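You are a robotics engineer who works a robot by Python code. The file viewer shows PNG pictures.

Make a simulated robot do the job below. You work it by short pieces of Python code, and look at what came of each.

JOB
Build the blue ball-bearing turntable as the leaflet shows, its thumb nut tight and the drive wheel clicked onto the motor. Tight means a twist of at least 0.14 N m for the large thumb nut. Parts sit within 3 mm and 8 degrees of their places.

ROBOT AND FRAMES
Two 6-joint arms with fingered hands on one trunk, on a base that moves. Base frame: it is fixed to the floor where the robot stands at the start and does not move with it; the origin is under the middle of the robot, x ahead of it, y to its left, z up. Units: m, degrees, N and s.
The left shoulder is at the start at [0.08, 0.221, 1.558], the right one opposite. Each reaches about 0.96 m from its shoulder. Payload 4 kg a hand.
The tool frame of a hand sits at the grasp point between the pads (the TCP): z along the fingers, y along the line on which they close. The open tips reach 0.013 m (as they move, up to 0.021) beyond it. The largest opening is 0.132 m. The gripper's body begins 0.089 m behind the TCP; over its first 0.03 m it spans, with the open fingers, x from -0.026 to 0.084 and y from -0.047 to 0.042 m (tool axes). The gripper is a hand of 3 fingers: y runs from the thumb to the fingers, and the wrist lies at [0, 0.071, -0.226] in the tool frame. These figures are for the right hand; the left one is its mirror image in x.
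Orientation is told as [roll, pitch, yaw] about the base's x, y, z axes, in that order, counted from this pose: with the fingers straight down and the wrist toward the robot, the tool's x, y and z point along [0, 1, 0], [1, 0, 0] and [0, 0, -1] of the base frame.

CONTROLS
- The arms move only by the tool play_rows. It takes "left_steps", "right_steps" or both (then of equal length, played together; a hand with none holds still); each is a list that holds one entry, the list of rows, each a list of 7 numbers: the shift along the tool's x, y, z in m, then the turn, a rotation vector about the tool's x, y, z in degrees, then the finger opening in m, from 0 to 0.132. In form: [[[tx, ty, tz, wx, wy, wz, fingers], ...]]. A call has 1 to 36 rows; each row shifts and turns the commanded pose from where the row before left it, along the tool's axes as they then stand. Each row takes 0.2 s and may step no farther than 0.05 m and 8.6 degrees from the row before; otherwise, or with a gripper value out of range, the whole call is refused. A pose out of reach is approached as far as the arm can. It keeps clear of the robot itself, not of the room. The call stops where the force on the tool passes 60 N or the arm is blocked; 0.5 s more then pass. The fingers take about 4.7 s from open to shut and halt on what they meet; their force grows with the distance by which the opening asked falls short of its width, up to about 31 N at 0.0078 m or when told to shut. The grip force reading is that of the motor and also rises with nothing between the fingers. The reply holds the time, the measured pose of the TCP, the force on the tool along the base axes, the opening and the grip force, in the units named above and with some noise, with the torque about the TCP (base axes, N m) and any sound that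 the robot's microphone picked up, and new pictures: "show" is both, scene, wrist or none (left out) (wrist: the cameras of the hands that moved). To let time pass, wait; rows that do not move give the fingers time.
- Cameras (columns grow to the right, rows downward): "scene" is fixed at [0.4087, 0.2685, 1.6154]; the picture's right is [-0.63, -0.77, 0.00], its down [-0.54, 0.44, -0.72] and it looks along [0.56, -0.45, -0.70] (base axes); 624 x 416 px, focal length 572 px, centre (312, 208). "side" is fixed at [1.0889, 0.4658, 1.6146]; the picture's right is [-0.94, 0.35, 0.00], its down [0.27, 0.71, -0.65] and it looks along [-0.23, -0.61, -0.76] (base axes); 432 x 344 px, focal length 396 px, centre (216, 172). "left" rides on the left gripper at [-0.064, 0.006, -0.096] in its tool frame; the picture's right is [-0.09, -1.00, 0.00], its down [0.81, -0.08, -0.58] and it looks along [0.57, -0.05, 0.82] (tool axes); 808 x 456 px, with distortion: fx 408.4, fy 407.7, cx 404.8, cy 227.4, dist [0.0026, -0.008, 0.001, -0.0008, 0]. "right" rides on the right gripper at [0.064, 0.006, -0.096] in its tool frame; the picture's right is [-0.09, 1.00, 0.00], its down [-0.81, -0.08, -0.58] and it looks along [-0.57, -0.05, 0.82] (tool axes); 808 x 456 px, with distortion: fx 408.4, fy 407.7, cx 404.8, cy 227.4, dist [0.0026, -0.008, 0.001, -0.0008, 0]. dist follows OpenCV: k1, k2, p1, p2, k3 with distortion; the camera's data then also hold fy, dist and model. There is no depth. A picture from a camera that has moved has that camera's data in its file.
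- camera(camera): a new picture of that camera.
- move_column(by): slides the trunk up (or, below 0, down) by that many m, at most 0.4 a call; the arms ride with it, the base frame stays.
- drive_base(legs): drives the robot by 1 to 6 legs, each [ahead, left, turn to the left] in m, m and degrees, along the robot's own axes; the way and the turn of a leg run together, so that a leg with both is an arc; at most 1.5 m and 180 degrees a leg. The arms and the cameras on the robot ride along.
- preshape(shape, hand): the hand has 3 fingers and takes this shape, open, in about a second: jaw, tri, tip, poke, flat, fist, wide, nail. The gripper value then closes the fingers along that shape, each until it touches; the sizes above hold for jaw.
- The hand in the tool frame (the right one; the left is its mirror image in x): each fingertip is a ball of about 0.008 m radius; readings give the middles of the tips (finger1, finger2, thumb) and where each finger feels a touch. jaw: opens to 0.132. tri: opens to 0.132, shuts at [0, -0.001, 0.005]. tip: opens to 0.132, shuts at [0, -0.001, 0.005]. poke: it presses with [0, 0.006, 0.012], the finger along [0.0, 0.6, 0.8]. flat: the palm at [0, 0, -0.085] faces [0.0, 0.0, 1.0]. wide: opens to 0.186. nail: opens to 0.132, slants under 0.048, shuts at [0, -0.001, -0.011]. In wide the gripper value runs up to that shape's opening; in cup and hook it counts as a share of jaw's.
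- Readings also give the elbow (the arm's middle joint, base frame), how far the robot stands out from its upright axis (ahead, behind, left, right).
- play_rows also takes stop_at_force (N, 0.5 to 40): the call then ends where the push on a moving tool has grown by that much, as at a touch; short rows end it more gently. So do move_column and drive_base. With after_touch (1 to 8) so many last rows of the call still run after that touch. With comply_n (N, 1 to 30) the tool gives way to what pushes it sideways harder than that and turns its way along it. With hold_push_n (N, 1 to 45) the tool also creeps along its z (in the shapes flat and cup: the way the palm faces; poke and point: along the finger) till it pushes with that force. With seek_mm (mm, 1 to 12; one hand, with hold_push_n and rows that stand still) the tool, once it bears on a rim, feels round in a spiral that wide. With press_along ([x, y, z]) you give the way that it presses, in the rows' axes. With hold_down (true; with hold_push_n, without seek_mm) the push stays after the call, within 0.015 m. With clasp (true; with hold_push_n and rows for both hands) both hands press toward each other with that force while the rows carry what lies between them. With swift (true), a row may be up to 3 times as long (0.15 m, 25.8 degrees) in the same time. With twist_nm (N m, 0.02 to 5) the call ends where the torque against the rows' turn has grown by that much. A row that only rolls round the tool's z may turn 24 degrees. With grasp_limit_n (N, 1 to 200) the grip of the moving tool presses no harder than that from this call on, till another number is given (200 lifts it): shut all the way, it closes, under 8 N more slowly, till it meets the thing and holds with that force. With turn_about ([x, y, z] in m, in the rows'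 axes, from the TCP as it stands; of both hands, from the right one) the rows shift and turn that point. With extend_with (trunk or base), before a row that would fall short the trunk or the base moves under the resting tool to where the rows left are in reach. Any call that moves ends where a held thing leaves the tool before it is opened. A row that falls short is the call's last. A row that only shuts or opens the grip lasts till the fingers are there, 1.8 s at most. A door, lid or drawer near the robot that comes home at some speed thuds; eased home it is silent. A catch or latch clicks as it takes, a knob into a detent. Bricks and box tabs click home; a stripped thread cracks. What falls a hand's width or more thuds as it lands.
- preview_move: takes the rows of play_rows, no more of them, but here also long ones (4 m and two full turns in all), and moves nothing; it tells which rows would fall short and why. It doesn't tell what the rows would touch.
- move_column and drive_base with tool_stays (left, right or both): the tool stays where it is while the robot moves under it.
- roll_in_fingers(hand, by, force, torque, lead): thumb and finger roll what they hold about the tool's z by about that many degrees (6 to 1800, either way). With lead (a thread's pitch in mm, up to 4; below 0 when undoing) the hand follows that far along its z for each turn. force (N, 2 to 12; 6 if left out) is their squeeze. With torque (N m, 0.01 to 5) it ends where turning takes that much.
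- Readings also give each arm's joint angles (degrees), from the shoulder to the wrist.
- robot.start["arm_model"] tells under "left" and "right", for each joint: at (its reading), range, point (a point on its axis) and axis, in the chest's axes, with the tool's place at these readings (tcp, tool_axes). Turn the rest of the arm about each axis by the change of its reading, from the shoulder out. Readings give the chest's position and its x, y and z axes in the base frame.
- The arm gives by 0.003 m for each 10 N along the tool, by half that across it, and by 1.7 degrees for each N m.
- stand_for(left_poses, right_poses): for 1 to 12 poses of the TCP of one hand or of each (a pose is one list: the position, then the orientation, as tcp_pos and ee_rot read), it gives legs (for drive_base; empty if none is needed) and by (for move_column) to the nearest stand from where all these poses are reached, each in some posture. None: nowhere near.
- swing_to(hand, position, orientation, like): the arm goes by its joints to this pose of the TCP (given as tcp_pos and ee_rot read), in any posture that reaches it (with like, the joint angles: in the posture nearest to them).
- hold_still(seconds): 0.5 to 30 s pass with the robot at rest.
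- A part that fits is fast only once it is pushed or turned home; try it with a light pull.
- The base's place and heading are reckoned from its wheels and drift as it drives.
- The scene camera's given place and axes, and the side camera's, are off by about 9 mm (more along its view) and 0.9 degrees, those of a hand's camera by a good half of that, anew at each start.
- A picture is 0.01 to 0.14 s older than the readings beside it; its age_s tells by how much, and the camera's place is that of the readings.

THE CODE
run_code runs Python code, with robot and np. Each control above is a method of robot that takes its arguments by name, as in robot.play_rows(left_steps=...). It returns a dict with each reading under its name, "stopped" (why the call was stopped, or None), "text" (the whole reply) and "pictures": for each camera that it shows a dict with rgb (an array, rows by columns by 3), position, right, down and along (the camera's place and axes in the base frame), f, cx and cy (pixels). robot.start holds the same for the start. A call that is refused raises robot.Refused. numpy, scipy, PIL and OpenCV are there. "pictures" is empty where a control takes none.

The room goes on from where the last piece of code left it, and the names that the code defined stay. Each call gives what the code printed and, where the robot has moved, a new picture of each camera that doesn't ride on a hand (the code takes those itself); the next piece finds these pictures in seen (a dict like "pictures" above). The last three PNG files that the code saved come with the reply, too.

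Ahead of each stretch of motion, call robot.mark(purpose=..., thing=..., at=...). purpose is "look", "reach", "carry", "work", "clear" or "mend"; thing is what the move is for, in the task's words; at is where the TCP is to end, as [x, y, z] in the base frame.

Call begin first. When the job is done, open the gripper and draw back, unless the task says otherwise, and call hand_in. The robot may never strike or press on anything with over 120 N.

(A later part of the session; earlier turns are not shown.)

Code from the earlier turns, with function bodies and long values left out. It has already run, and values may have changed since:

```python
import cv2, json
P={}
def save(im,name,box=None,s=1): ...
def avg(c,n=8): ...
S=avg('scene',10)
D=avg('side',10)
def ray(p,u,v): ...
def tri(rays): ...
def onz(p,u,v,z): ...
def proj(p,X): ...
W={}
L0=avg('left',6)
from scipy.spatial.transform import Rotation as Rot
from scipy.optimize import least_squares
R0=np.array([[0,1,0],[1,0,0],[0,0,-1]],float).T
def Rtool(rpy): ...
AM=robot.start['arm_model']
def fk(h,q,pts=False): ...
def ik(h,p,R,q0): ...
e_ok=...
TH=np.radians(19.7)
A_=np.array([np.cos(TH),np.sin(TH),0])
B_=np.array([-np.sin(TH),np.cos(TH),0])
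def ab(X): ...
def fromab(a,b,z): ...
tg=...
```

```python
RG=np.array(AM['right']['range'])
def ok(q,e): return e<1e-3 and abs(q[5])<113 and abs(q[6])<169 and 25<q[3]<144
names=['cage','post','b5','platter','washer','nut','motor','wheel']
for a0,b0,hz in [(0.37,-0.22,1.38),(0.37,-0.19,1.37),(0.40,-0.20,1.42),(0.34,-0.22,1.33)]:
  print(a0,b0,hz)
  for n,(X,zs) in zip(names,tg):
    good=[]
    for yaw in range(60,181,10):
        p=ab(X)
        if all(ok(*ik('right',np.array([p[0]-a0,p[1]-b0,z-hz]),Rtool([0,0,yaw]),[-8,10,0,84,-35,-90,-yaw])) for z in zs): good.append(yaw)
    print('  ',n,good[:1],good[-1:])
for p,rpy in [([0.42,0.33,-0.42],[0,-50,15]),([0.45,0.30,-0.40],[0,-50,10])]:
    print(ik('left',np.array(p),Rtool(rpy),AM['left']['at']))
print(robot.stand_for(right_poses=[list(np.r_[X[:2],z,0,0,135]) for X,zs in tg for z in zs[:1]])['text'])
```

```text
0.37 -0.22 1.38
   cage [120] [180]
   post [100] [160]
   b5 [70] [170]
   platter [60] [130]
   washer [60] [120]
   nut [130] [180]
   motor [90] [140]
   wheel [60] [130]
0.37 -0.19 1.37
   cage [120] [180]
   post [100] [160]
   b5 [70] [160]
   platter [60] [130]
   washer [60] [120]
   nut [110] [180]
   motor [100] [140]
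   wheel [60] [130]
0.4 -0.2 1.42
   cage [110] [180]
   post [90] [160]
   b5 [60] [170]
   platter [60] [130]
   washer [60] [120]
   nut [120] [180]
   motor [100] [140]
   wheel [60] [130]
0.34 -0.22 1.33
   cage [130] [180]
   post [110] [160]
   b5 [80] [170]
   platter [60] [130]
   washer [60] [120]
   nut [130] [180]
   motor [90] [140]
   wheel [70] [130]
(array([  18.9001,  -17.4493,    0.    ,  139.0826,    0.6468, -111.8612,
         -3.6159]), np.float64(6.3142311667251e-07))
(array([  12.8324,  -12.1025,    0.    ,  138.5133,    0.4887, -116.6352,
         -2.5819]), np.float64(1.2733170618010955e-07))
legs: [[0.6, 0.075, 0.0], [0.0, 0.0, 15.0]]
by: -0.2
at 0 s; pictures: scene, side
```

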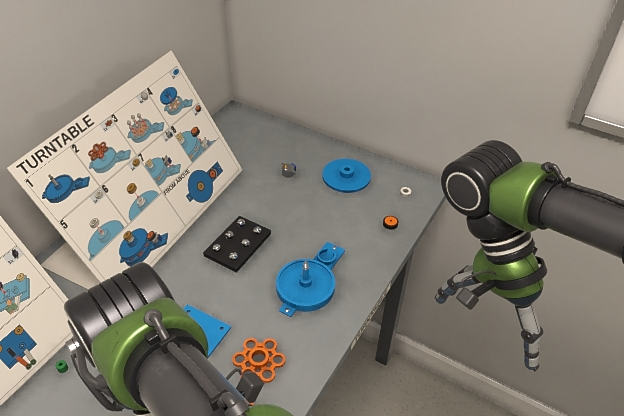

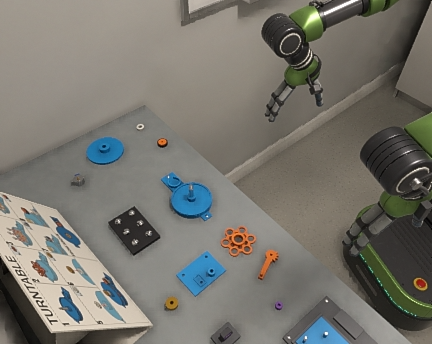

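```python
from scipy.spatial.transform import Slerp
ST={'r':robot.start}
def pose(h='right',n=1):
    ps=[];Rs=[]
    for i in range(n):
        r=ST['r']; ps.append(r[h+'_tcp_pos']);Rs.append(Rtool(r[h+'_ee_rot']))
    return np.mean(ps,0),Rot.from_matrix(Rs).mean().as_matrix()
def Ry(yaw): return Rtool([0,0,yaw+np.degrees(TH)])
def path(p0,Ra,wps,v=0.035,w=7.5,blend=0.03,n=None,ease=True):
    Ps=[np.array(p0,float)]+[np.array(x[0],float) for x in wps]
    Rs=Rot.from_matrix([Ra]+[x[1] for x in wps]); m=len(wps)
    ts=np.linspace(0,m,200*m+1); PP=np.array([np.interp(ts,range(m+1),np.array(Ps)[:,k]) for k in range(3)]).T
    for i in range(1,m):
        l0=np.linalg.norm(Ps[i]-Ps[i-1]);l1=np.linalg.norm(Ps[i+1]-Ps[i])
        if min(l0,l1)<1e-5: continue
        d=min(blend,l0*0.49,l1*0.49);t0=i-d/l0;t1=i+d/l1
        a=Ps[i]+(Ps[i-1]-Ps[i])*d/l0;c=Ps[i]+(Ps[i+1]-Ps[i])*d/l1
        k=(ts>t0)&(ts<t1);s=((ts[k]-t0)/(t1-t0))[:,None]
        PP[k]=(1-s)**2*a+2*s*(1-s)*Ps[i]+s*s*c
    sl=Slerp(range(m+1),Rs);RR=sl(ts)
    c=np.r_[0,np.cumsum(np.maximum(np.linalg.norm(np.diff(PP,axis=0),axis=1)/v,np.degrees((RR[:-1].inv()*RR[1:]).magnitude())/w)+1e-9)]
    N=n or max(1,int(np.ceil(c[-1]+(1.8 if ease else 0))))
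    wt=np.ones(N)
    if ease and N>=3:
        wt[0]=wt[-1]=0.4
        if N>=5: wt[1]=wt[-2]=0.75
    cs=np.cumsum(wt)/wt.sum()*c[-1]; tt=np.clip(np.interp(cs,c,ts),0,m)
    return [(np.array([np.interp(t,ts,PP[:,k]) for k in range(3)]),sl(t).as_matrix()) for t in tt]
def torows(p,R,pts,g):
    rows=[]
    for i,(q,Q) in enumerate(pts):
        gi=g[min(i,len(g)-1)] if np.ndim(g) else g
        rows.append([float(x) for x in np.r_[R.T@(q-p),np.degrees(Rot.from_matrix(R.T@Q).as_rotvec()),gi]]);p,R=q,Q
    return rows
def rep(r,h='right'):
    ST['r']=r
    print('t',r['time'],'stop',r['stopped'],'| pos',r[h+'_tcp_pos'],'rot',r[h+'_ee_rot'],'F',r[h+'_force'],'T',r[h+'_ft_torque'],'w',r[h+'_gripper_width'],'gf',r[h+'_grasp_force'])
    print('   tips',r[h+'_fingertips'],'q',r[h+'_joint angles'],'chest',r['chest position'][2])
    ex={k:v for k,v in r.items() if k not in robot.start}
    if ex: print('   ',ex)
    for l in r['text'].split('\n'):
        if l.split(':')[0] not in r: print('   >',l)
pr,Rr=pose('right');pl,Rl=pose('left')
ptr=path(pr,Rr,[(np.array([0.55,-0.24,0.96]),Rtool([0,0,75])),(np.array([0.44,-0.27,1.558-0.53]),Rtool([0,0,105]))])
ptl=path(pl,Rl,[(np.array([0.45,0.33,1.558-0.44]),Rtool([0,-50,15]))],n=len(ptr))
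rr=torows(pr,Rr,ptr,0.132);rl=torows(pl,Rl,ptl,0.132)
print(len(rr));print(robot.preview_move(left_steps=[rl],right_steps=[rr])['text'])
```

```text
16
left hand would fall short: row 1, 2, 3, 4, 5, 6, 7, 8, 9, 10, 11, 12, 13, 14, 15, 16 (row 1: joint 5 at its end (1 is at the shoulder); short by 0.004 m and 1.0 degrees; another posture of the arm reaches the last pose; with extend_with the robot looks for a place from which the rows are in reach)
right hand would fall short: row 2, 3, 4, 5, 6, 7, 8, 9, 12, 13, 14, 15, 16 (row 2: joint 5 at its end (1 is at the shoulder); short by 0.006 m and 5.0 degrees; another posture of the arm reaches the last pose; with extend_with the robot looks for a place from which the rows are in reach)
left fingertips at the last pose, as now bent (base frame): [[0.499, 0.334, 1.174], [0.492, 0.357, 1.174], [0.402, 0.32, 1.061]]
right fingertips at the last pose, as now bent (base frame): [[0.408, -0.201, 1.024], [0.431, -0.195, 1.024], [0.458, -0.342, 1.025]]
at 0 s; pictures: scene, side
```

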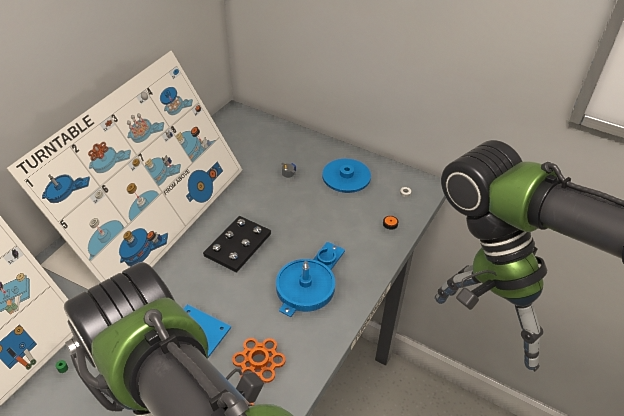

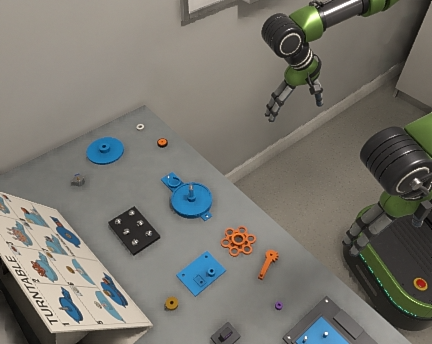

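```python
def chest(r=None):
    r=r or ST['r']; return np.array(r['chest position']),np.array(r['chest axes']).T
def ikw(p,R,h='right',q0=None):
    c,C=chest(); q=ST['r'][h+'_joint angles']; pm,Rm=fk(h,q); pp,RR=pose(h)
    off=pp-(c+C@pm)
    return ik(h,C.T@(np.array(p)-off-c),C.T@R,q if q0 is None else q0)
def jpath(h,q1,N):
    c,C=chest(); q0=np.array(ST['r'][h+'_joint angles']); pm,Rm=fk(h,q0); pp,RR=pose(h); off=pp-(c+C@pm)
    wt=np.ones(N);wt[0]=wt[-1]=0.4;wt[1]=wt[-2]=0.75;s=np.cumsum(wt)/wt.sum();out=[]
    for t in s:
        p,R=fk(h,q0+(np.array(q1)-q0)*t);out.append((c+C@p+off,Rot.from_matrix(C@R).as_matrix()))
    return out
qr,e=ikw([0.45,-0.27,1.558-0.535],Rtool([0,0,122]),q0=[-8,10,0,84,-35,-90,-110]);print(qr,e)
ql,e=ikw([0.47,0.34,1.558-0.44],Rtool([0,-56,15]),'left');print(ql,e)
N=20
rr=torows(pr,Rr,jpath('right',qr,N),0.132);rl=torows(pl,Rl,jpath('left',ql,N),0.132)
print(np.linalg.norm(np.array(rr)[:,3:6],axis=1).max());print(robot.preview_move(left_steps=[rl],right_steps=[rr])['text'])
```

```text
[  -1.9369   -6.7729    0.      114.6779  -33.8986  -85.9291 -124.3457] 1.499187633888777e-11
[  18.6988  -15.779     0.      132.3369    1.0357 -100.5901   -3.3691] 7.065027874255138e-08
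7.152318603556233
every row is in reach
left fingertips at the last pose, as now bent (base frame): [[0.513, 0.342, 1.18], [0.507, 0.365, 1.18], [0.429, 0.332, 1.056]]
right fingertips at the last pose, as now bent (base frame): [[0.4, -0.213, 1.019], [0.42, -0.2, 1.019], [0.489, -0.333, 1.02]]
at 0 s; pictures: scene, side
```

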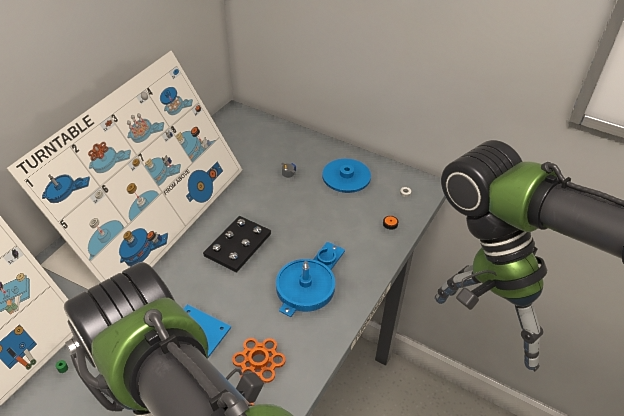

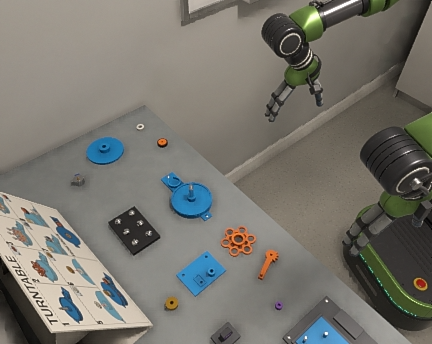

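```python
robot.mark(purpose='reach',thing='orange ball cage',at=[0.861,0.015,0.78])
r=robot.play_rows(left_steps=[rl],right_steps=[rr]);rep(r)
r=robot.drive_base(legs=[[0.430,-0.127,19.7]]);rep(r);print(r['robot x, y, heading'])
VW={}
def look(name,n=4,show=True):
    ims=[];ps=[];Rs=[];tips=[];cp=[];cR=[]
    for i in range(n):
        r=robot.camera(camera='right');p=r['pictures']['right'];ims.append(p['rgb'].astype(float))
        cp.append(p['position']);cR.append(np.array([p['right'],p['down'],p['along']]).T)
        if 'right_tcp_pos' in r: ps.append(r['right_tcp_pos']);Rs.append(Rtool(r['right_ee_rot']));tips.append(r['right_fingertips'])
    p=dict(p);p['rgb']=np.mean(ims,0);p['position']=np.mean(cp,0);M=Rot.from_matrix(cR).mean().as_matrix();p['right'],p['down'],p['along']=M.T
    if ps: p['tp']=np.mean(ps,0);p['tR']=Rot.from_matrix(Rs).mean().as_matrix();p['tips']=np.mean(tips,0)
    else: p['tp'],p['tR']=pose();p['tips']=np.array(ST['r']['right_fingertips'])
    p['sd']=np.std(cp,0);p['nread']=len(ps)
    VW[name]=p
    if show: save(p['rgb'],name+'.png',s=2)
    return p
v=look('v0');print(v['sd'],v['nread'],v['tp'])
```

```text
t 5.3 stop None | pos [0.4497, -0.2681, 1.0249] rot [-0.1, 0.2, 122.2] F [1.1, 0.0, 0.3] T [0.01, 0.02, -0.04] w 0.1318 gf 0.0
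   tips [[0.0115, 0.0742, 0.0049], [-0.0125, 0.0746, 0.0048], [0.0001, -0.0748, 0.0032]] q [-2.2, -6.8, 0.0, 114.7, -34.0, -85.8, -124.1] chest 1.558
    {"left joints allow a turn about the tool's z of": [160.0, -110.0], "right joints allow a turn about the tool's z of": [40.0, -40.0]}
t 9.1 stop None | pos [0.9619, -0.1474, 1.0246] rot [-0.1, 0.1, 142.1] F [0.2, 0.4, 0.3] T [0.01, 0.01, 0.01] w 0.1318 gf 0.1
   tips [[0.0115, 0.0742, 0.0049], [-0.0125, 0.0746, 0.0048], [0.0001, -0.0748, 0.0032]] q [-2.2, -6.8, 0.0, 114.6, -34.0, -85.8, -124.1] chest 1.5581
[0.4483, -0.0473, 20.1]
[0. 0. 0.] 0 [ 0.9619 -0.1474  1.0246]
at 9 s; pictures: scene, side, v0.png
```

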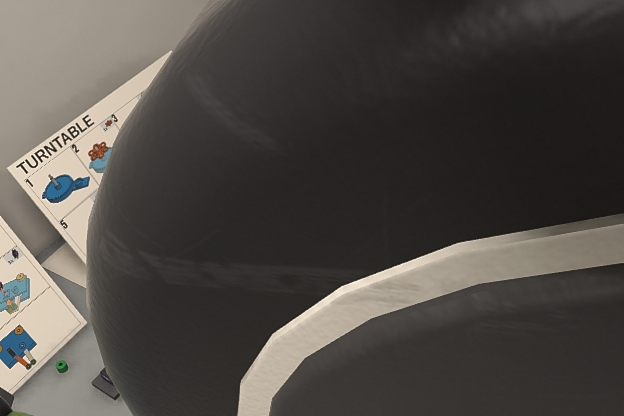

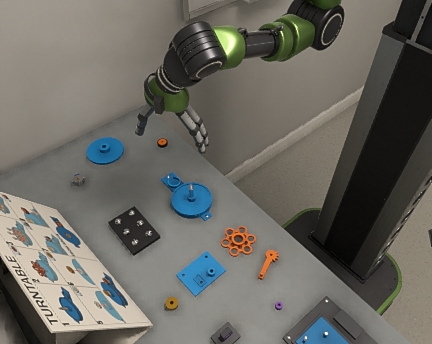

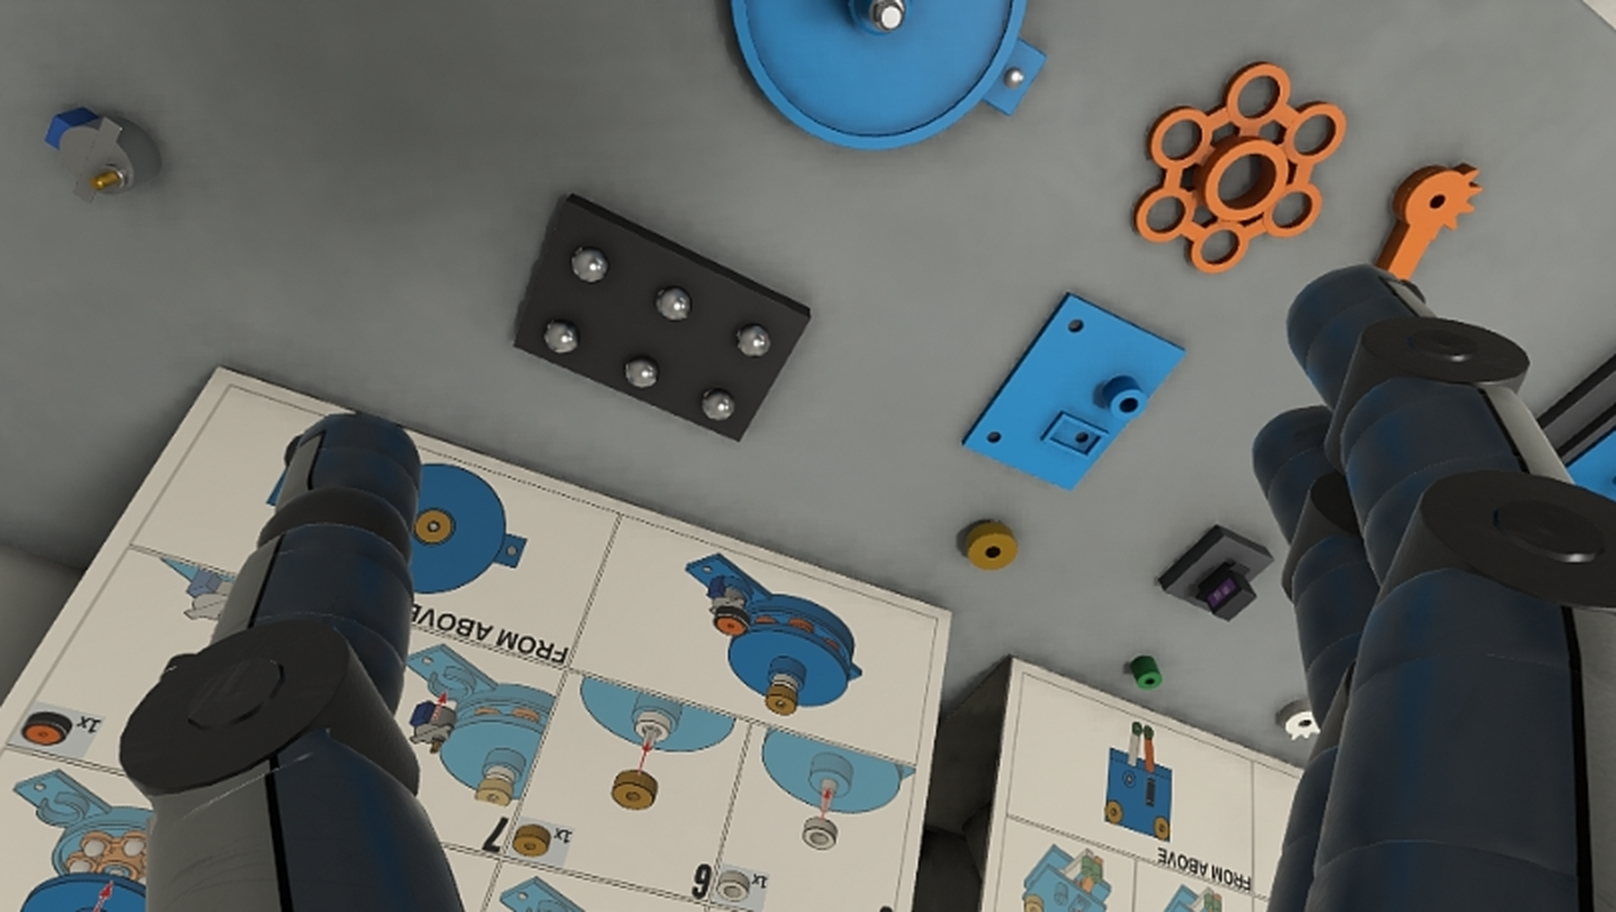

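```python
r=robot.move_column(by=-0.13);rep(r)
v=look('v1')
r=robot.camera(camera='right');print(r.keys(),r['text'])
save(VW['v0']['rgb'][::-1,::-1],'a.png',(320,0,640,230),5)
```

```text
t 11.1 stop None | pos [0.9598, -0.1468, 0.8947] rot [-0.1, 0.1, 142.1] F [-0.4, -0.6, 0.0] T [0.0, -0.03, -0.01] w 0.1318 gf 0.0
   tips [[0.0115, 0.0742, 0.0049], [-0.0125, 0.0746, 0.0048], [0.0001, -0.0748, 0.0032]] q [-2.3, -6.8, 0.0, 114.9, -34.0, -86.0, -124.2] chest 1.4273
dict_keys(['stopped', 'text', 'taken', 'pictures']) taken
at 11 s; pictures: scene, side, v1.png, a.png
```

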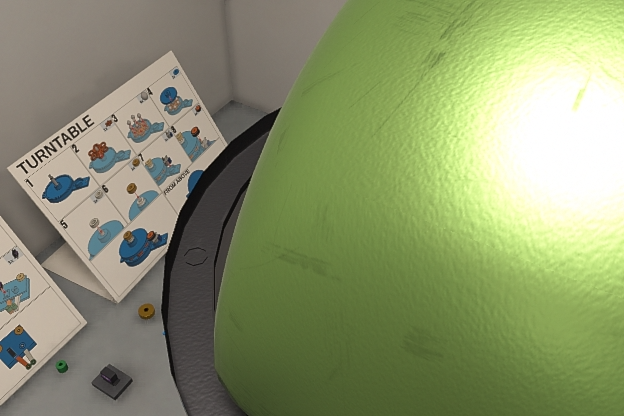

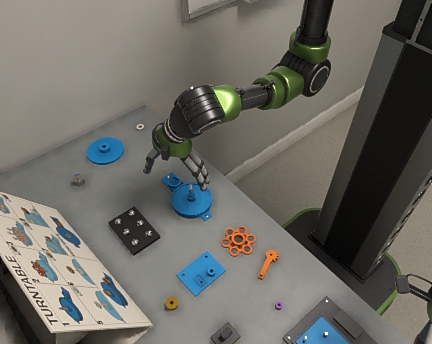

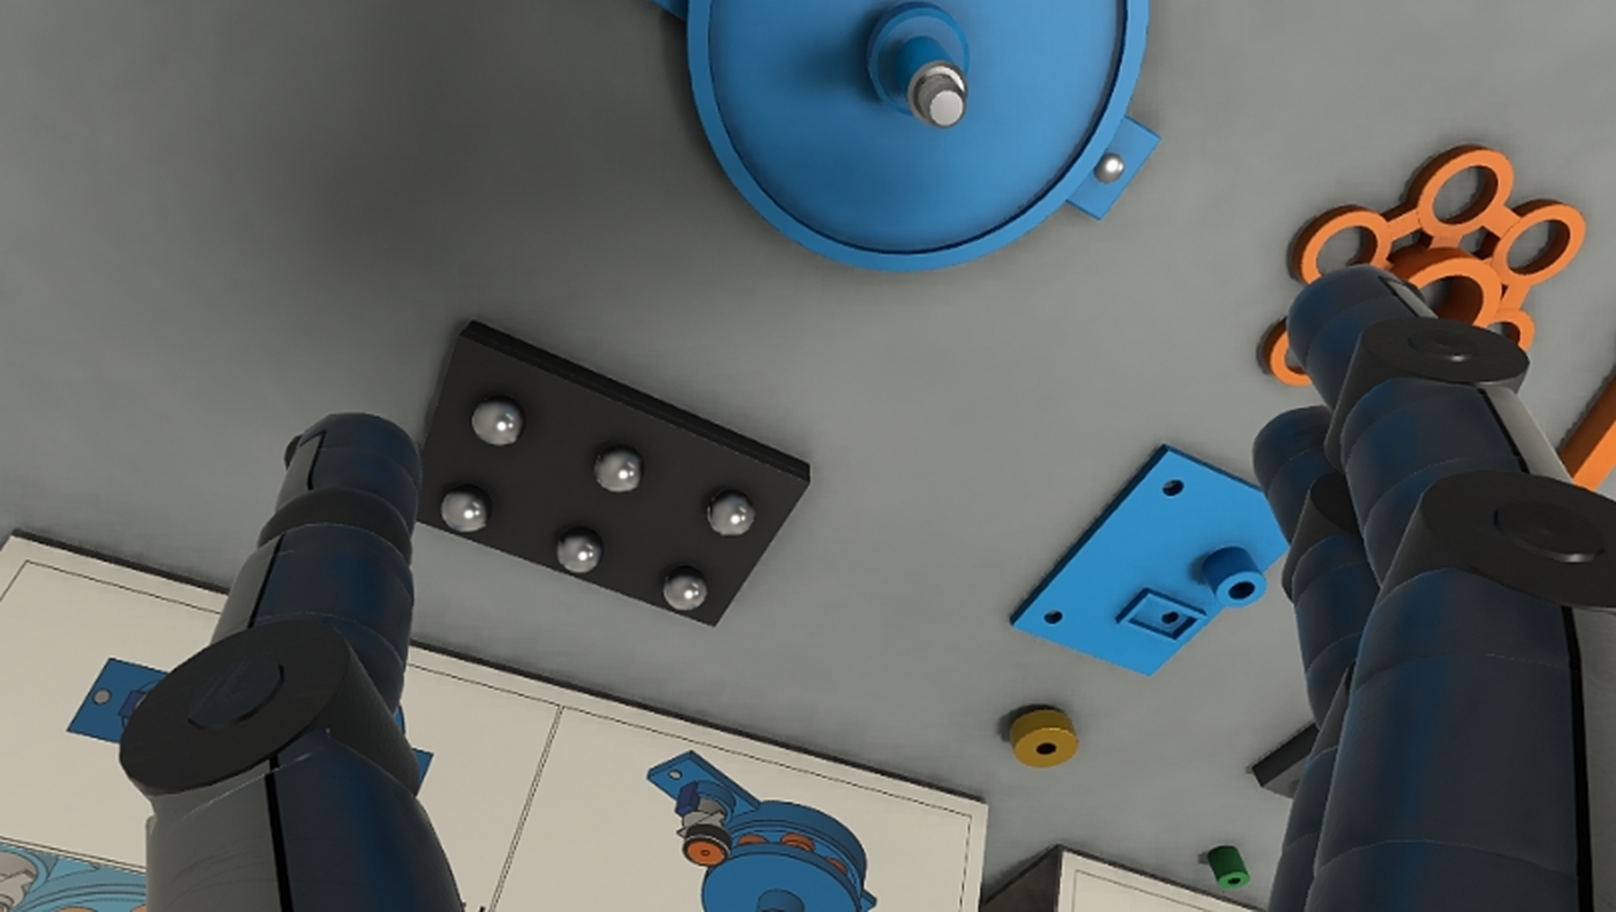

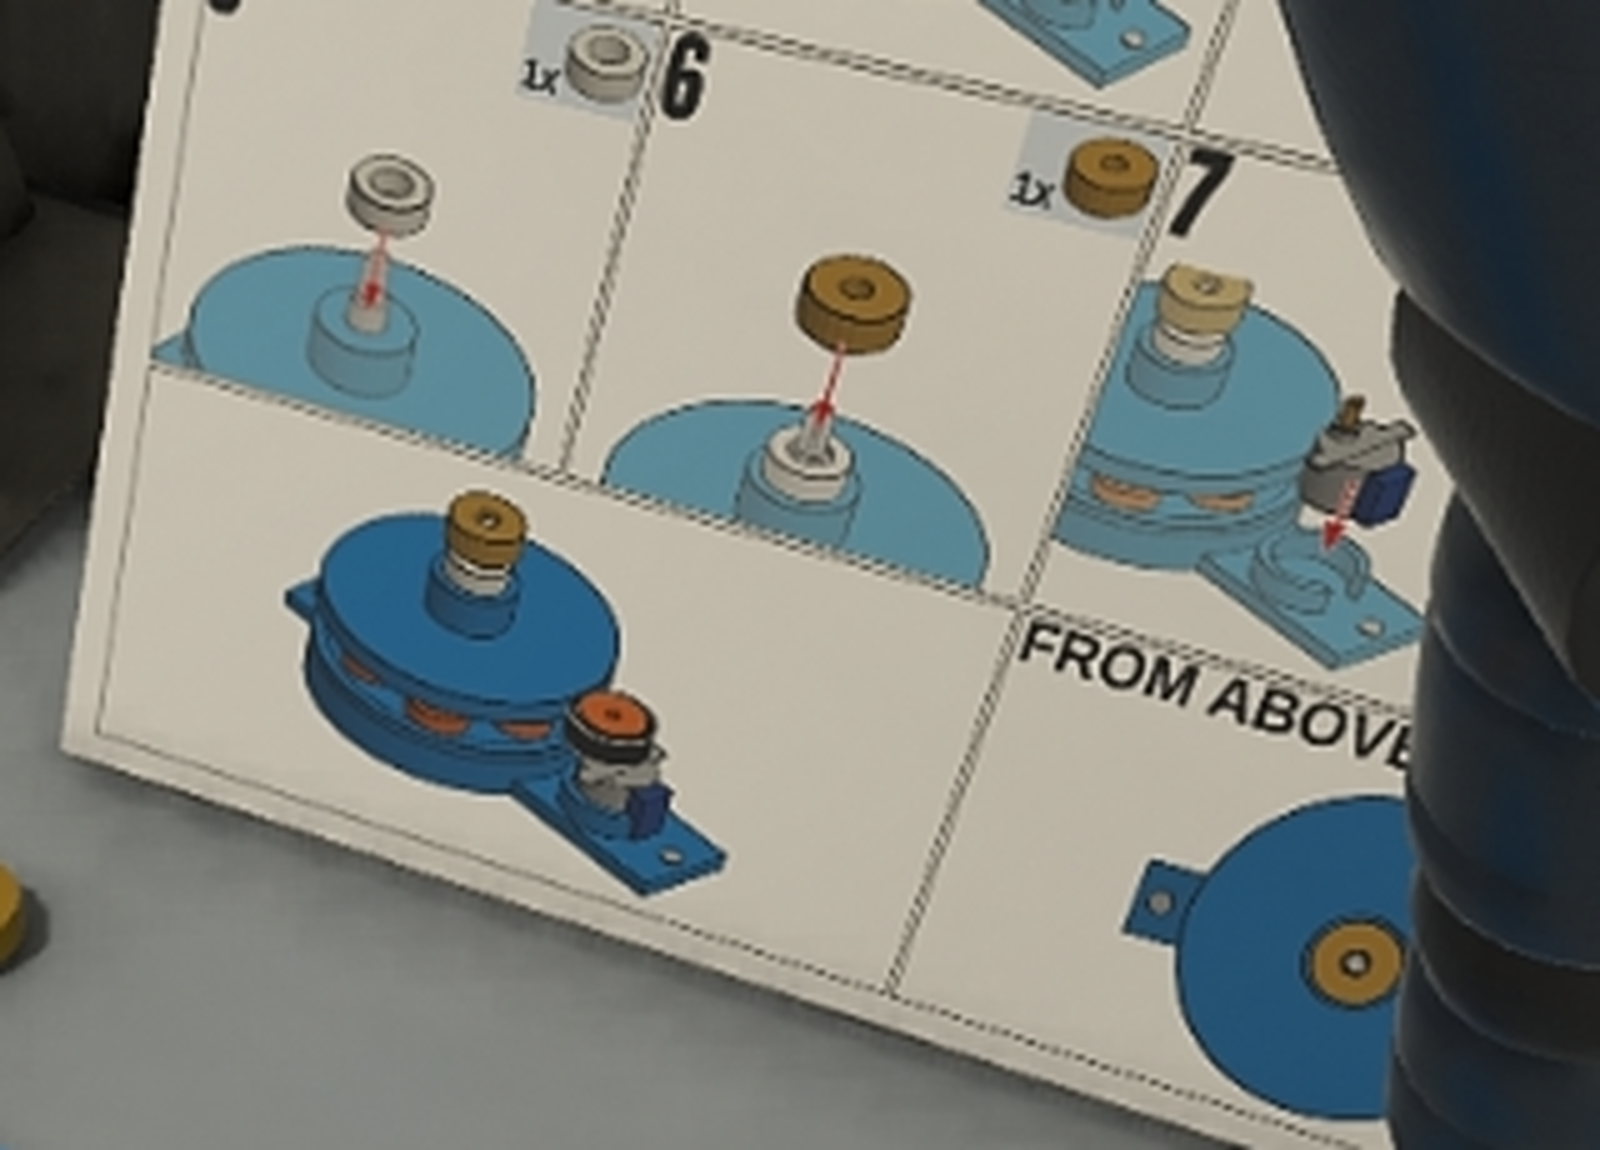

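```python
OB={}
def add(v,d,s=2,o=(0,0)):
    for k,(x,y) in d.items(): OB.setdefault(k,{})[v]=(o[0]+x/s,o[1]+y/s)
add('v0',{'b1':(561,336),'b2':(589,264),'b3':(641,371),'b4':(673,303),'b5':(717,405),'b6':(753,340),'post':(888,16),'screwB':(1013,76),'ph1':(1075.5,326),'ph2':(993,437),'nut':(992,551),'tray1':(811,316),'tray2':(740,441),'pc1':(1069,294),'pc2':(962,443),'pc3':(1072,490),'tabc3':(1047,57),'tabc4':(1010,115),'green':(1149,679),'boss':(1129,404)})
add('v1',{'b1':(464,509),'b2':(497,421),'b3':(578,550),'b4':(618,468),'b5':(684,589),'b6':(730,513),'post':(945,107),'screwB':(1109,167),'ph1':(1172.5,487.5),'ph2':(1053,617),'nut':(1046,748),'tray1':(810,478),'tray2':(716,626),'pc1':(1167,448),'pc2':(1011,625),'pc3':(1152,676),'tabc3':(1161,137),'tabc4':(1102,220),'green':(1234,880),'boss':(1241,589)})
for k,o in OB.items():
    X,e=tri([ray(VW[v],*uv) for v,uv in o.items()]);print(k,X,np.round(e,4))
for n in ['v0','v1']:
    p=VW[n];print(p['tR'].T@(p['position']-p['tp']),p['tR'].T@np.array([p['right'],p['down'],p['along']]).T)
save(VW['v0']['rgb'],'a.png',(555,20,685,150),8)
save(VW['v1']['rgb'],'b.png',(620,60,808,210),6)
save(VW['v1']['rgb'],'c.png',(410,0,510,80),10)
```

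```text
b1 [ 1.126  -0.144   0.7705] [0.0005 0.0005]
b2 [ 1.0882 -0.1572  0.769 ] [0.0006 0.0006]
b3 [ 1.1128 -0.1055  0.7704] [0.0007 0.0007]
b4 [ 1.0749 -0.1184  0.7687] [0.0007 0.0007]
b5 [ 1.0995 -0.0667  0.7707] [0.001 0.001]
b6 [ 1.0603 -0.0802  0.7708] [0.0008 0.0008]
post [ 0.9227 -0.1519  0.8376] [0.0012 0.0012]
screwB [ 0.902  -0.0924  0.7702] [0.0008 0.0008]
ph1 [0.944  0.0229 0.7624] [0.001 0.001]
ph2 [1.0112 0.049  0.7624] [0.0012 0.0012]
nut [1.0554 0.1067 0.7715] [0.0012 0.0012]
tray1 [ 1.0343 -0.0674  0.762 ] [0.0008 0.0008]
tray2 [ 1.1095 -0.0416  0.7658] [0.0009 0.0009]
pc1 [0.9371 0.0069 0.7618] [0.0011 0.0011]
pc2 [1.0253 0.0402 0.7635] [0.001 0.001]
pc3 [1.0001 0.1072 0.7629] [0.001 0.001]
tabc3 [ 0.8879 -0.0883  0.7671] [0.001 0.001]
tabc4 [ 0.9112 -0.0807  0.7691] [0.001 0.001]
green [1.0453 0.2623 0.7746] [0.001 0.001]
boss [0.9471 0.069  0.7763] [0.0008 0.0008]
[ 0.0628  0.0067 -0.0961] [[-0.091  -0.815  -0.5722]
 [ 0.9959 -0.0741 -0.0528]
 [ 0.0006 -0.5747  0.8184]]
[ 0.062   0.0063 -0.0962] [[-0.091  -0.8148 -0.5725]
 [ 0.9959 -0.0747 -0.0519]
 [-0.0005 -0.5749  0.8182]]
at 11 s; pictures: a.png, b.png, c.png
```

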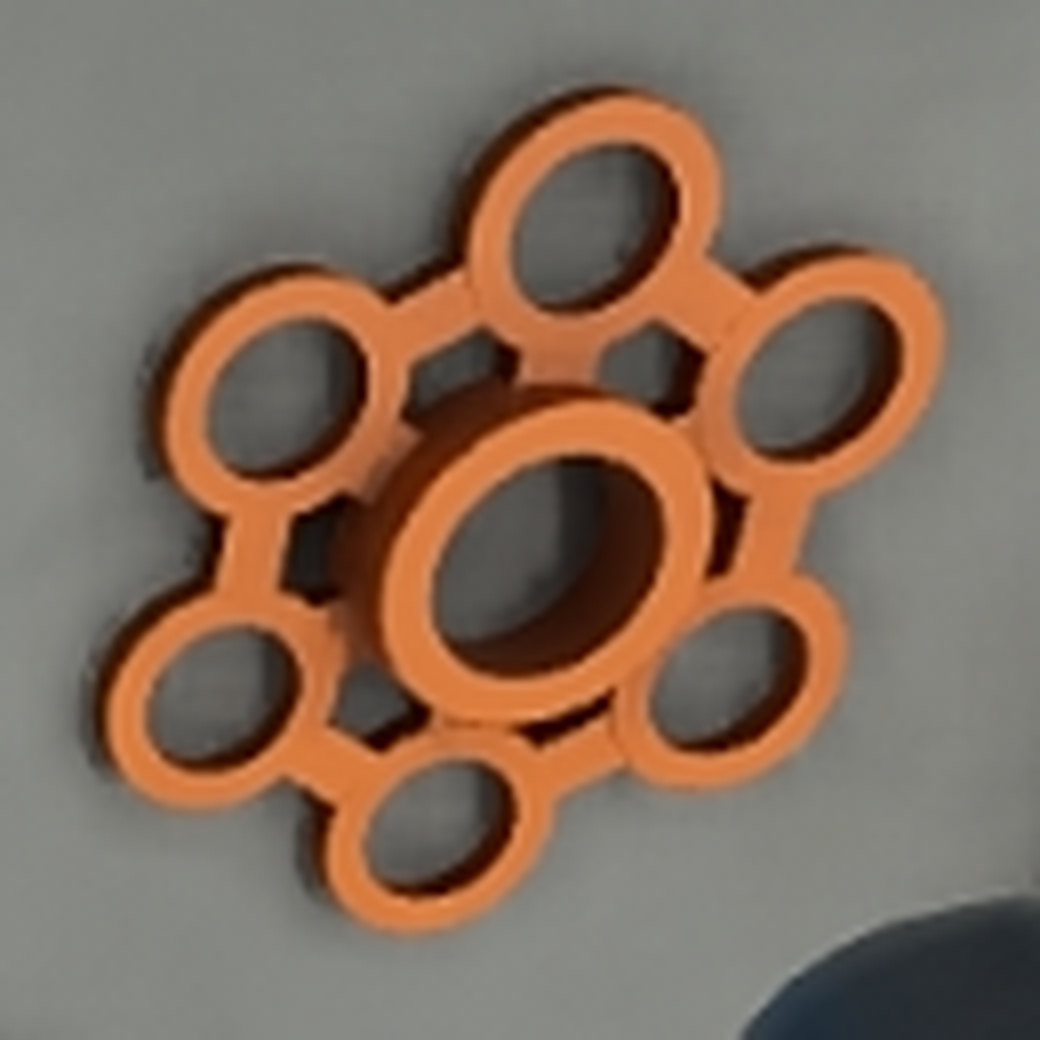

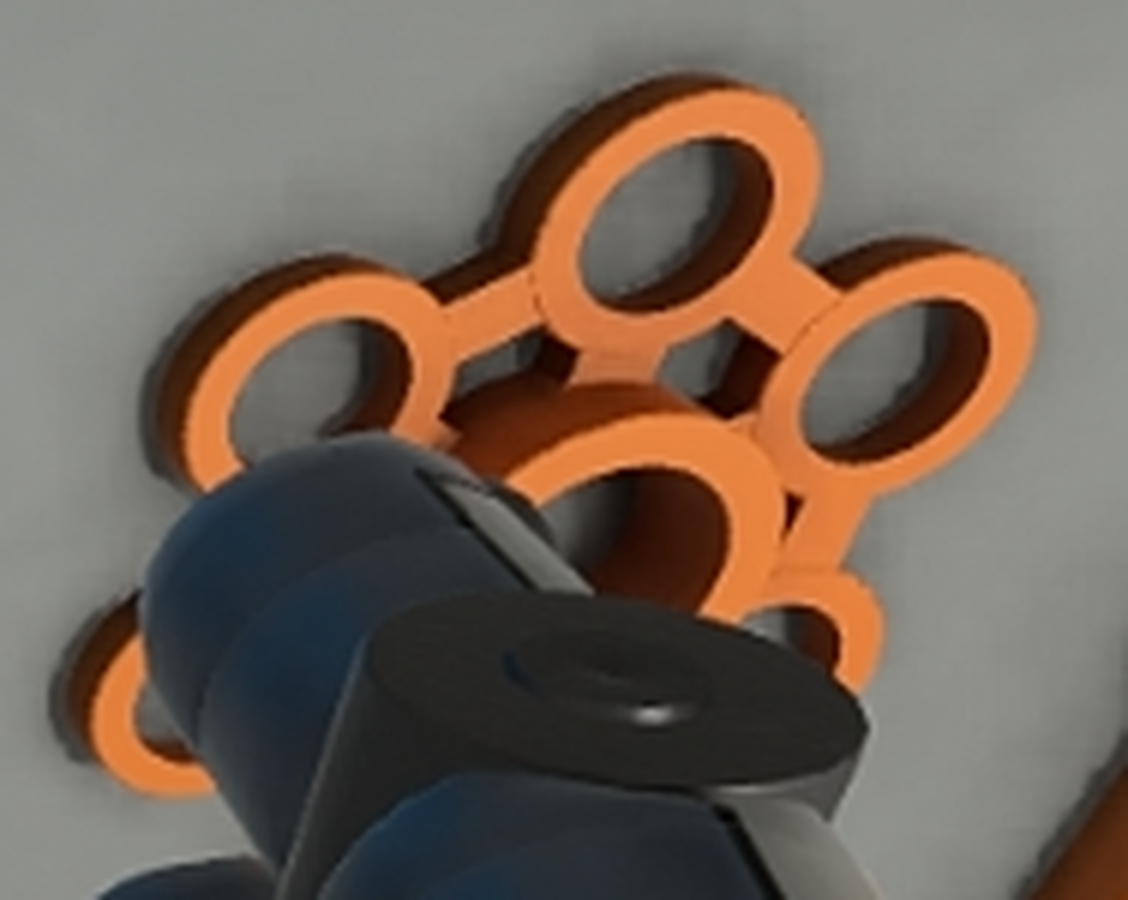

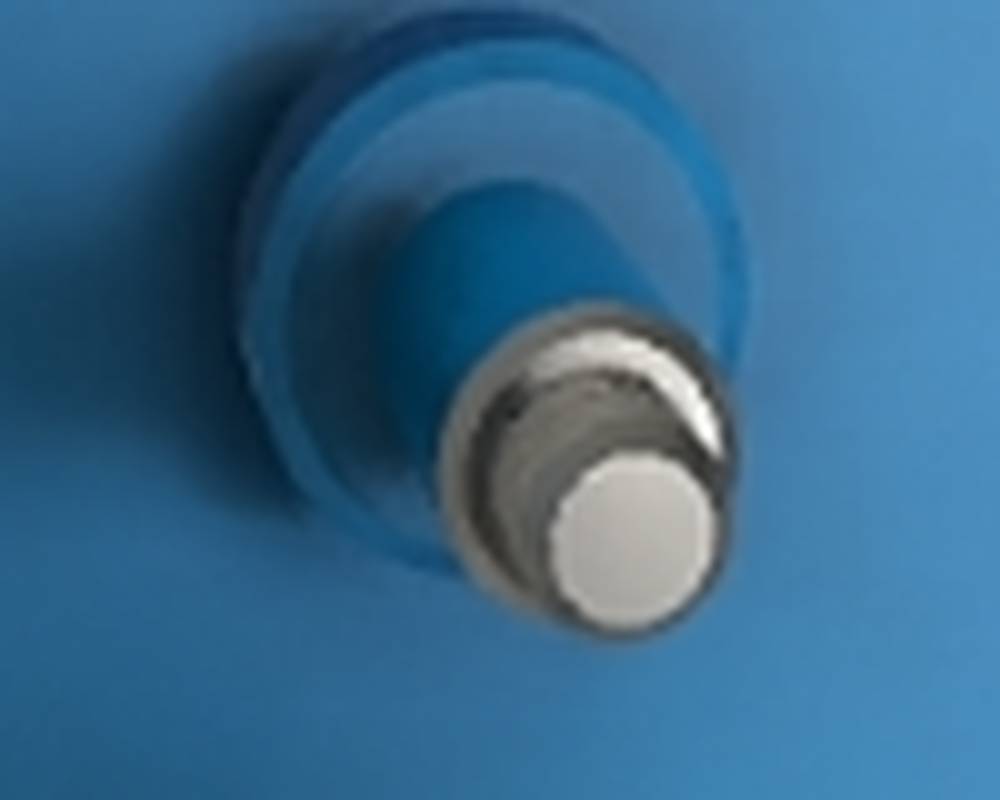

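```python
from scipy.ndimage import map_coordinates, gaussian_filter1d
M0=Rot.from_matrix([VW[n]['tR'].T@np.array([VW[n]['right'],VW[n]['down'],VW[n]['along']]).T for n in ['v0','v1']]+[Rtool(robot.start['right_ee_rot']).T@np.array([P['right'][k] for k in('right','down','along')]).T]).mean().as_matrix()
C0=np.array([0.064,0.006,-0.096])
CAL={'d':np.zeros(6)}
def toolof(p):
    R=np.array([p['right'],p['down'],p['along']]).T@M0.T; R=Rot.from_matrix(R).as_matrix(); return np.array(p['position'])-R@C0,R
def cam(n,d=None):
    p=dict(VW[n]);d=CAL['d'] if d is None else d
    t,R=toolof(p);Rc=R@M0@Rot.from_rotvec(d[3:6]).as_matrix()
    p['position']=t+R@(C0+d[:3]);p['right'],p['down'],p['along']=Rc.T;return p
def circ(c,r,th): return np.c_[c[0]+r*np.cos(th),c[1]+r*np.sin(th),np.full(len(th),c[2])]
def ortho(n,c,half,z,res=0.0001):
    p=cam(n);N=int(2*half/res);g=(np.arange(N)+0.5)*res-half
    X=np.array([c[0],c[1],z])[None,None]-g[:,None,None]*A_-g[None,:,None]*B_
    uv=proj(p,X.reshape(-1,3)).reshape(N,N,2).astype('float32')-0.5
    return np.clip(cv2.remap(p['rgb'].astype('float32'),uv[...,0],uv[...,1],cv2.INTER_CUBIC),0,255)
def fitpts(n,pts,z,s=1,o=(0,0)):
    p=cam(n);X=np.array([onz(p,o[0]+u/s,o[1]+v/s,z)[:2] for u,v in pts])
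    f=least_squares(lambda x:np.linalg.norm(X-x[:2],axis=1)-x[2],np.r_[X.mean(0),0.01]);return f.x,np.abs(f.fun).max()
add('v0',{'k1':(596,229),'k2':(818,380),'k3':(288,397)},8,(555,20))
add('v1',{'k1':(677,226),'k2':(895,382),'k3':(321,397)},6,(620,60))
for k in ['k1','k2','k3']: print(k,tri([ray(cam(v),*uv) for v,uv in OB[k].items()]))
z=0.765
print('pockets',fitpts('v0',[(596,229),(818,380),(730,680),(442,828),(225,698),(288,397)],z,8,(555,20)))
print('pocket ID',fitpts('v0',[(620,142),(681,200),(565,314),(511,255),(545,175),(650,275)],z,8,(555,20)))
print('pocket OD',fitpts('v0',[(630,94),(724,190),(468,260),(520,145)],z,8,(555,20)))
for zz in (0.771,0.773,0.775,0.777):
    print(zz,fitpts('v0',[(590,400),(713,520),(660,650),(500,723),(381,610),(440,470)],zz,8,(555,20)),fitpts('v0',[(580,454),(665,535),(620,630),(515,678),(432,595),(475,500)],zz,8,(555,20)))
for zz in (0.780,0.785,0.79,0.795):
    print(zz,'boss',fitpts('v1',[(510,38),(752,300),(255,330),(330,110),(680,120),(330,510)],zz,10,(410,0)),'rim',fitpts('v1',[(689,40),(760,205),(900,272),(1050,215),(1148,30)],zz,2),fitpts('v1',[(709,40),(775,190),(900,254),(1040,197),(1128,30)],zz,2))
```

```text
k1 (array([ 0.8336, -0.0169,  0.7665]), [0.0007017158270299336, 0.0007017158270299368])
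k2 (array([0.8234, 0.0125, 0.7669]), [0.0006705018496958661, 0.0006705018496959584])
k3 (array([ 0.8645, -0.0233,  0.7667]), [0.000760800454311234, 0.0007608004543112688])
pockets (array([0.8547, 0.008 , 0.0318]), np.float64(0.00016070716681627212))
pocket ID (array([ 0.8339, -0.0159,  0.0083]), np.float64(9.96411122129396e-05))
pocket OD (array([ 0.8338, -0.0162,  0.0125]), np.float64(7.415047436718815e-05))
0.771 (array([0.8544, 0.0092, 0.0171]), np.float64(0.00033712363076604523)) (array([0.8543, 0.0094, 0.0118]), np.float64(0.00013998141096800872))
0.773 (array([0.8547, 0.0081, 0.017 ]), np.float64(0.00033519500556341425)) (array([0.8547, 0.0082, 0.0118]), np.float64(0.00013918060205816464))
0.775 (array([0.8551, 0.0069, 0.0169]), np.float64(0.00033326638035845527)) (array([0.8551, 0.0071, 0.0117]), np.float64(0.00013837979315238676))
0.777 (array([0.8554, 0.0057, 0.0168]), np.float64(0.00033133775511867)) (array([0.8554, 0.0059, 0.0116]), np.float64(0.00013757898423785025))
0.78 boss (array([ 0.9217, -0.1486,  0.0116]), np.float64(0.0003764002385626443)) rim (array([ 0.921 , -0.1499,  0.0532]), np.float64(0.0009300170674830174)) (array([ 0.9205, -0.1506,  0.0484]), np.float64(0.0012066142283685827))
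0.785 boss (array([ 0.9216, -0.1496,  0.0113]), np.float64(0.00036747233664309945)) rim (array([ 0.9209, -0.1509,  0.0519]), np.float64(0.0009079578389398837)) (array([ 0.9204, -0.1515,  0.0473]), np.float64(0.0011779943457214323))
0.79 boss (array([ 0.9215, -0.1506,  0.0111]), np.float64(0.0003585444347404855)) rim (array([ 0.9208, -0.1519,  0.0507]), np.float64(0.0008858986097051505)) (array([ 0.9203, -0.1525,  0.0461]), np.float64(0.0011493744631017114))
0.795 boss (array([ 0.9214, -0.1517,  0.0108]), np.float64(0.00034961653281177264)) rim (array([ 0.9207, -0.1529,  0.0494]), np.float64(0.0008638393810836073)) (array([ 0.9202, -0.1535,  0.045 ]), np.float64(0.0011207545803033694))
at 11 s; pictures: none, as the robot has not moved
```

```python
def here():
    p=robot.camera(camera='right')['pictures']['right']; return toolof(p)
def go(wps,g,v=0.035,w=7.5,blend=0.03,n=None,tail=0,dry=False,ease=True,start=None,quiet=False,**kw):
    p,R=start or here()
    pts=path(p,R,wps,v,w,blend,n,ease);pts+=[pts[-1]]*tail
    rows=torows(p,R,pts,g)
    t=robot.preview_move(right_steps=[rows])['text']
    if dry or 'every row is in reach' not in t:
        print(len(rows),'rows;',t)
        if dry: return
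        raise RuntimeError('not in reach')
    r=robot.play_rows(right_steps=[rows],**kw)
    rep(r)
    q,Q=here();print('   rows',len(rows),'at',q,'err mm',np.round(1000*(q-wps[-1][0]),1),'deg',np.round(np.degrees(Rot.from_matrix(Q@wps[-1][1].T).as_rotvec()),2))
    return r
robot.mark(purpose='reach',thing='orange ball cage',at=[0.8547,0.0075,0.83])
r=robot.preshape(shape='nail',hand='right');rep(r)
r=go([(np.array([0.885,-0.04,0.885]),Ry(135)),(np.array([0.8547,0.0075,0.83]),Ry(142))],0.046,v=0.016,blend=0.05)
v=look('v2')
```

```text
t 12.0 stop None | pos [0.9615, -0.1465, 0.8947] rot [-0.1, 0.1, 142.1] F [0.6, 0.0, -1.1] T [0.02, -0.04, -0.02] w 0.1318 gf 0.0
   tips [[0.0115, 0.0742, 0.0049], [-0.0125, 0.0746, 0.0048], [0.0001, -0.0748, 0.0032]] q [-2.2, -6.8, 0.0, 114.7, -34.0, -85.9, -124.2] chest 1.4276
t 15.6 stop None | pos [0.8543, 0.0053, 0.8308] rot [-0.1, 0.0, 162.0] F [-0.3, -0.6, -0.1] T [0.02, 0.02, -0.03] w 0.045 gf 0.1
   tips [[0.0122, 0.031, -0.0094], [-0.0122, 0.0316, -0.0096], [0.0, -0.0322, -0.0121]] q [-33.6, -9.9, 0.0, 106.9, -37.9, -83.7, -108.4] chest 1.4276
    {"right joints allow a turn about the tool's z of": [50.0, -50.0]}
   rows 15 at [0.8547 0.0072 0.8302] err mm [ 0.  -0.3  0.2] deg [ 0.13 -0.12  0.26]
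at 16 s; pictures: scene, side, v2.png
```

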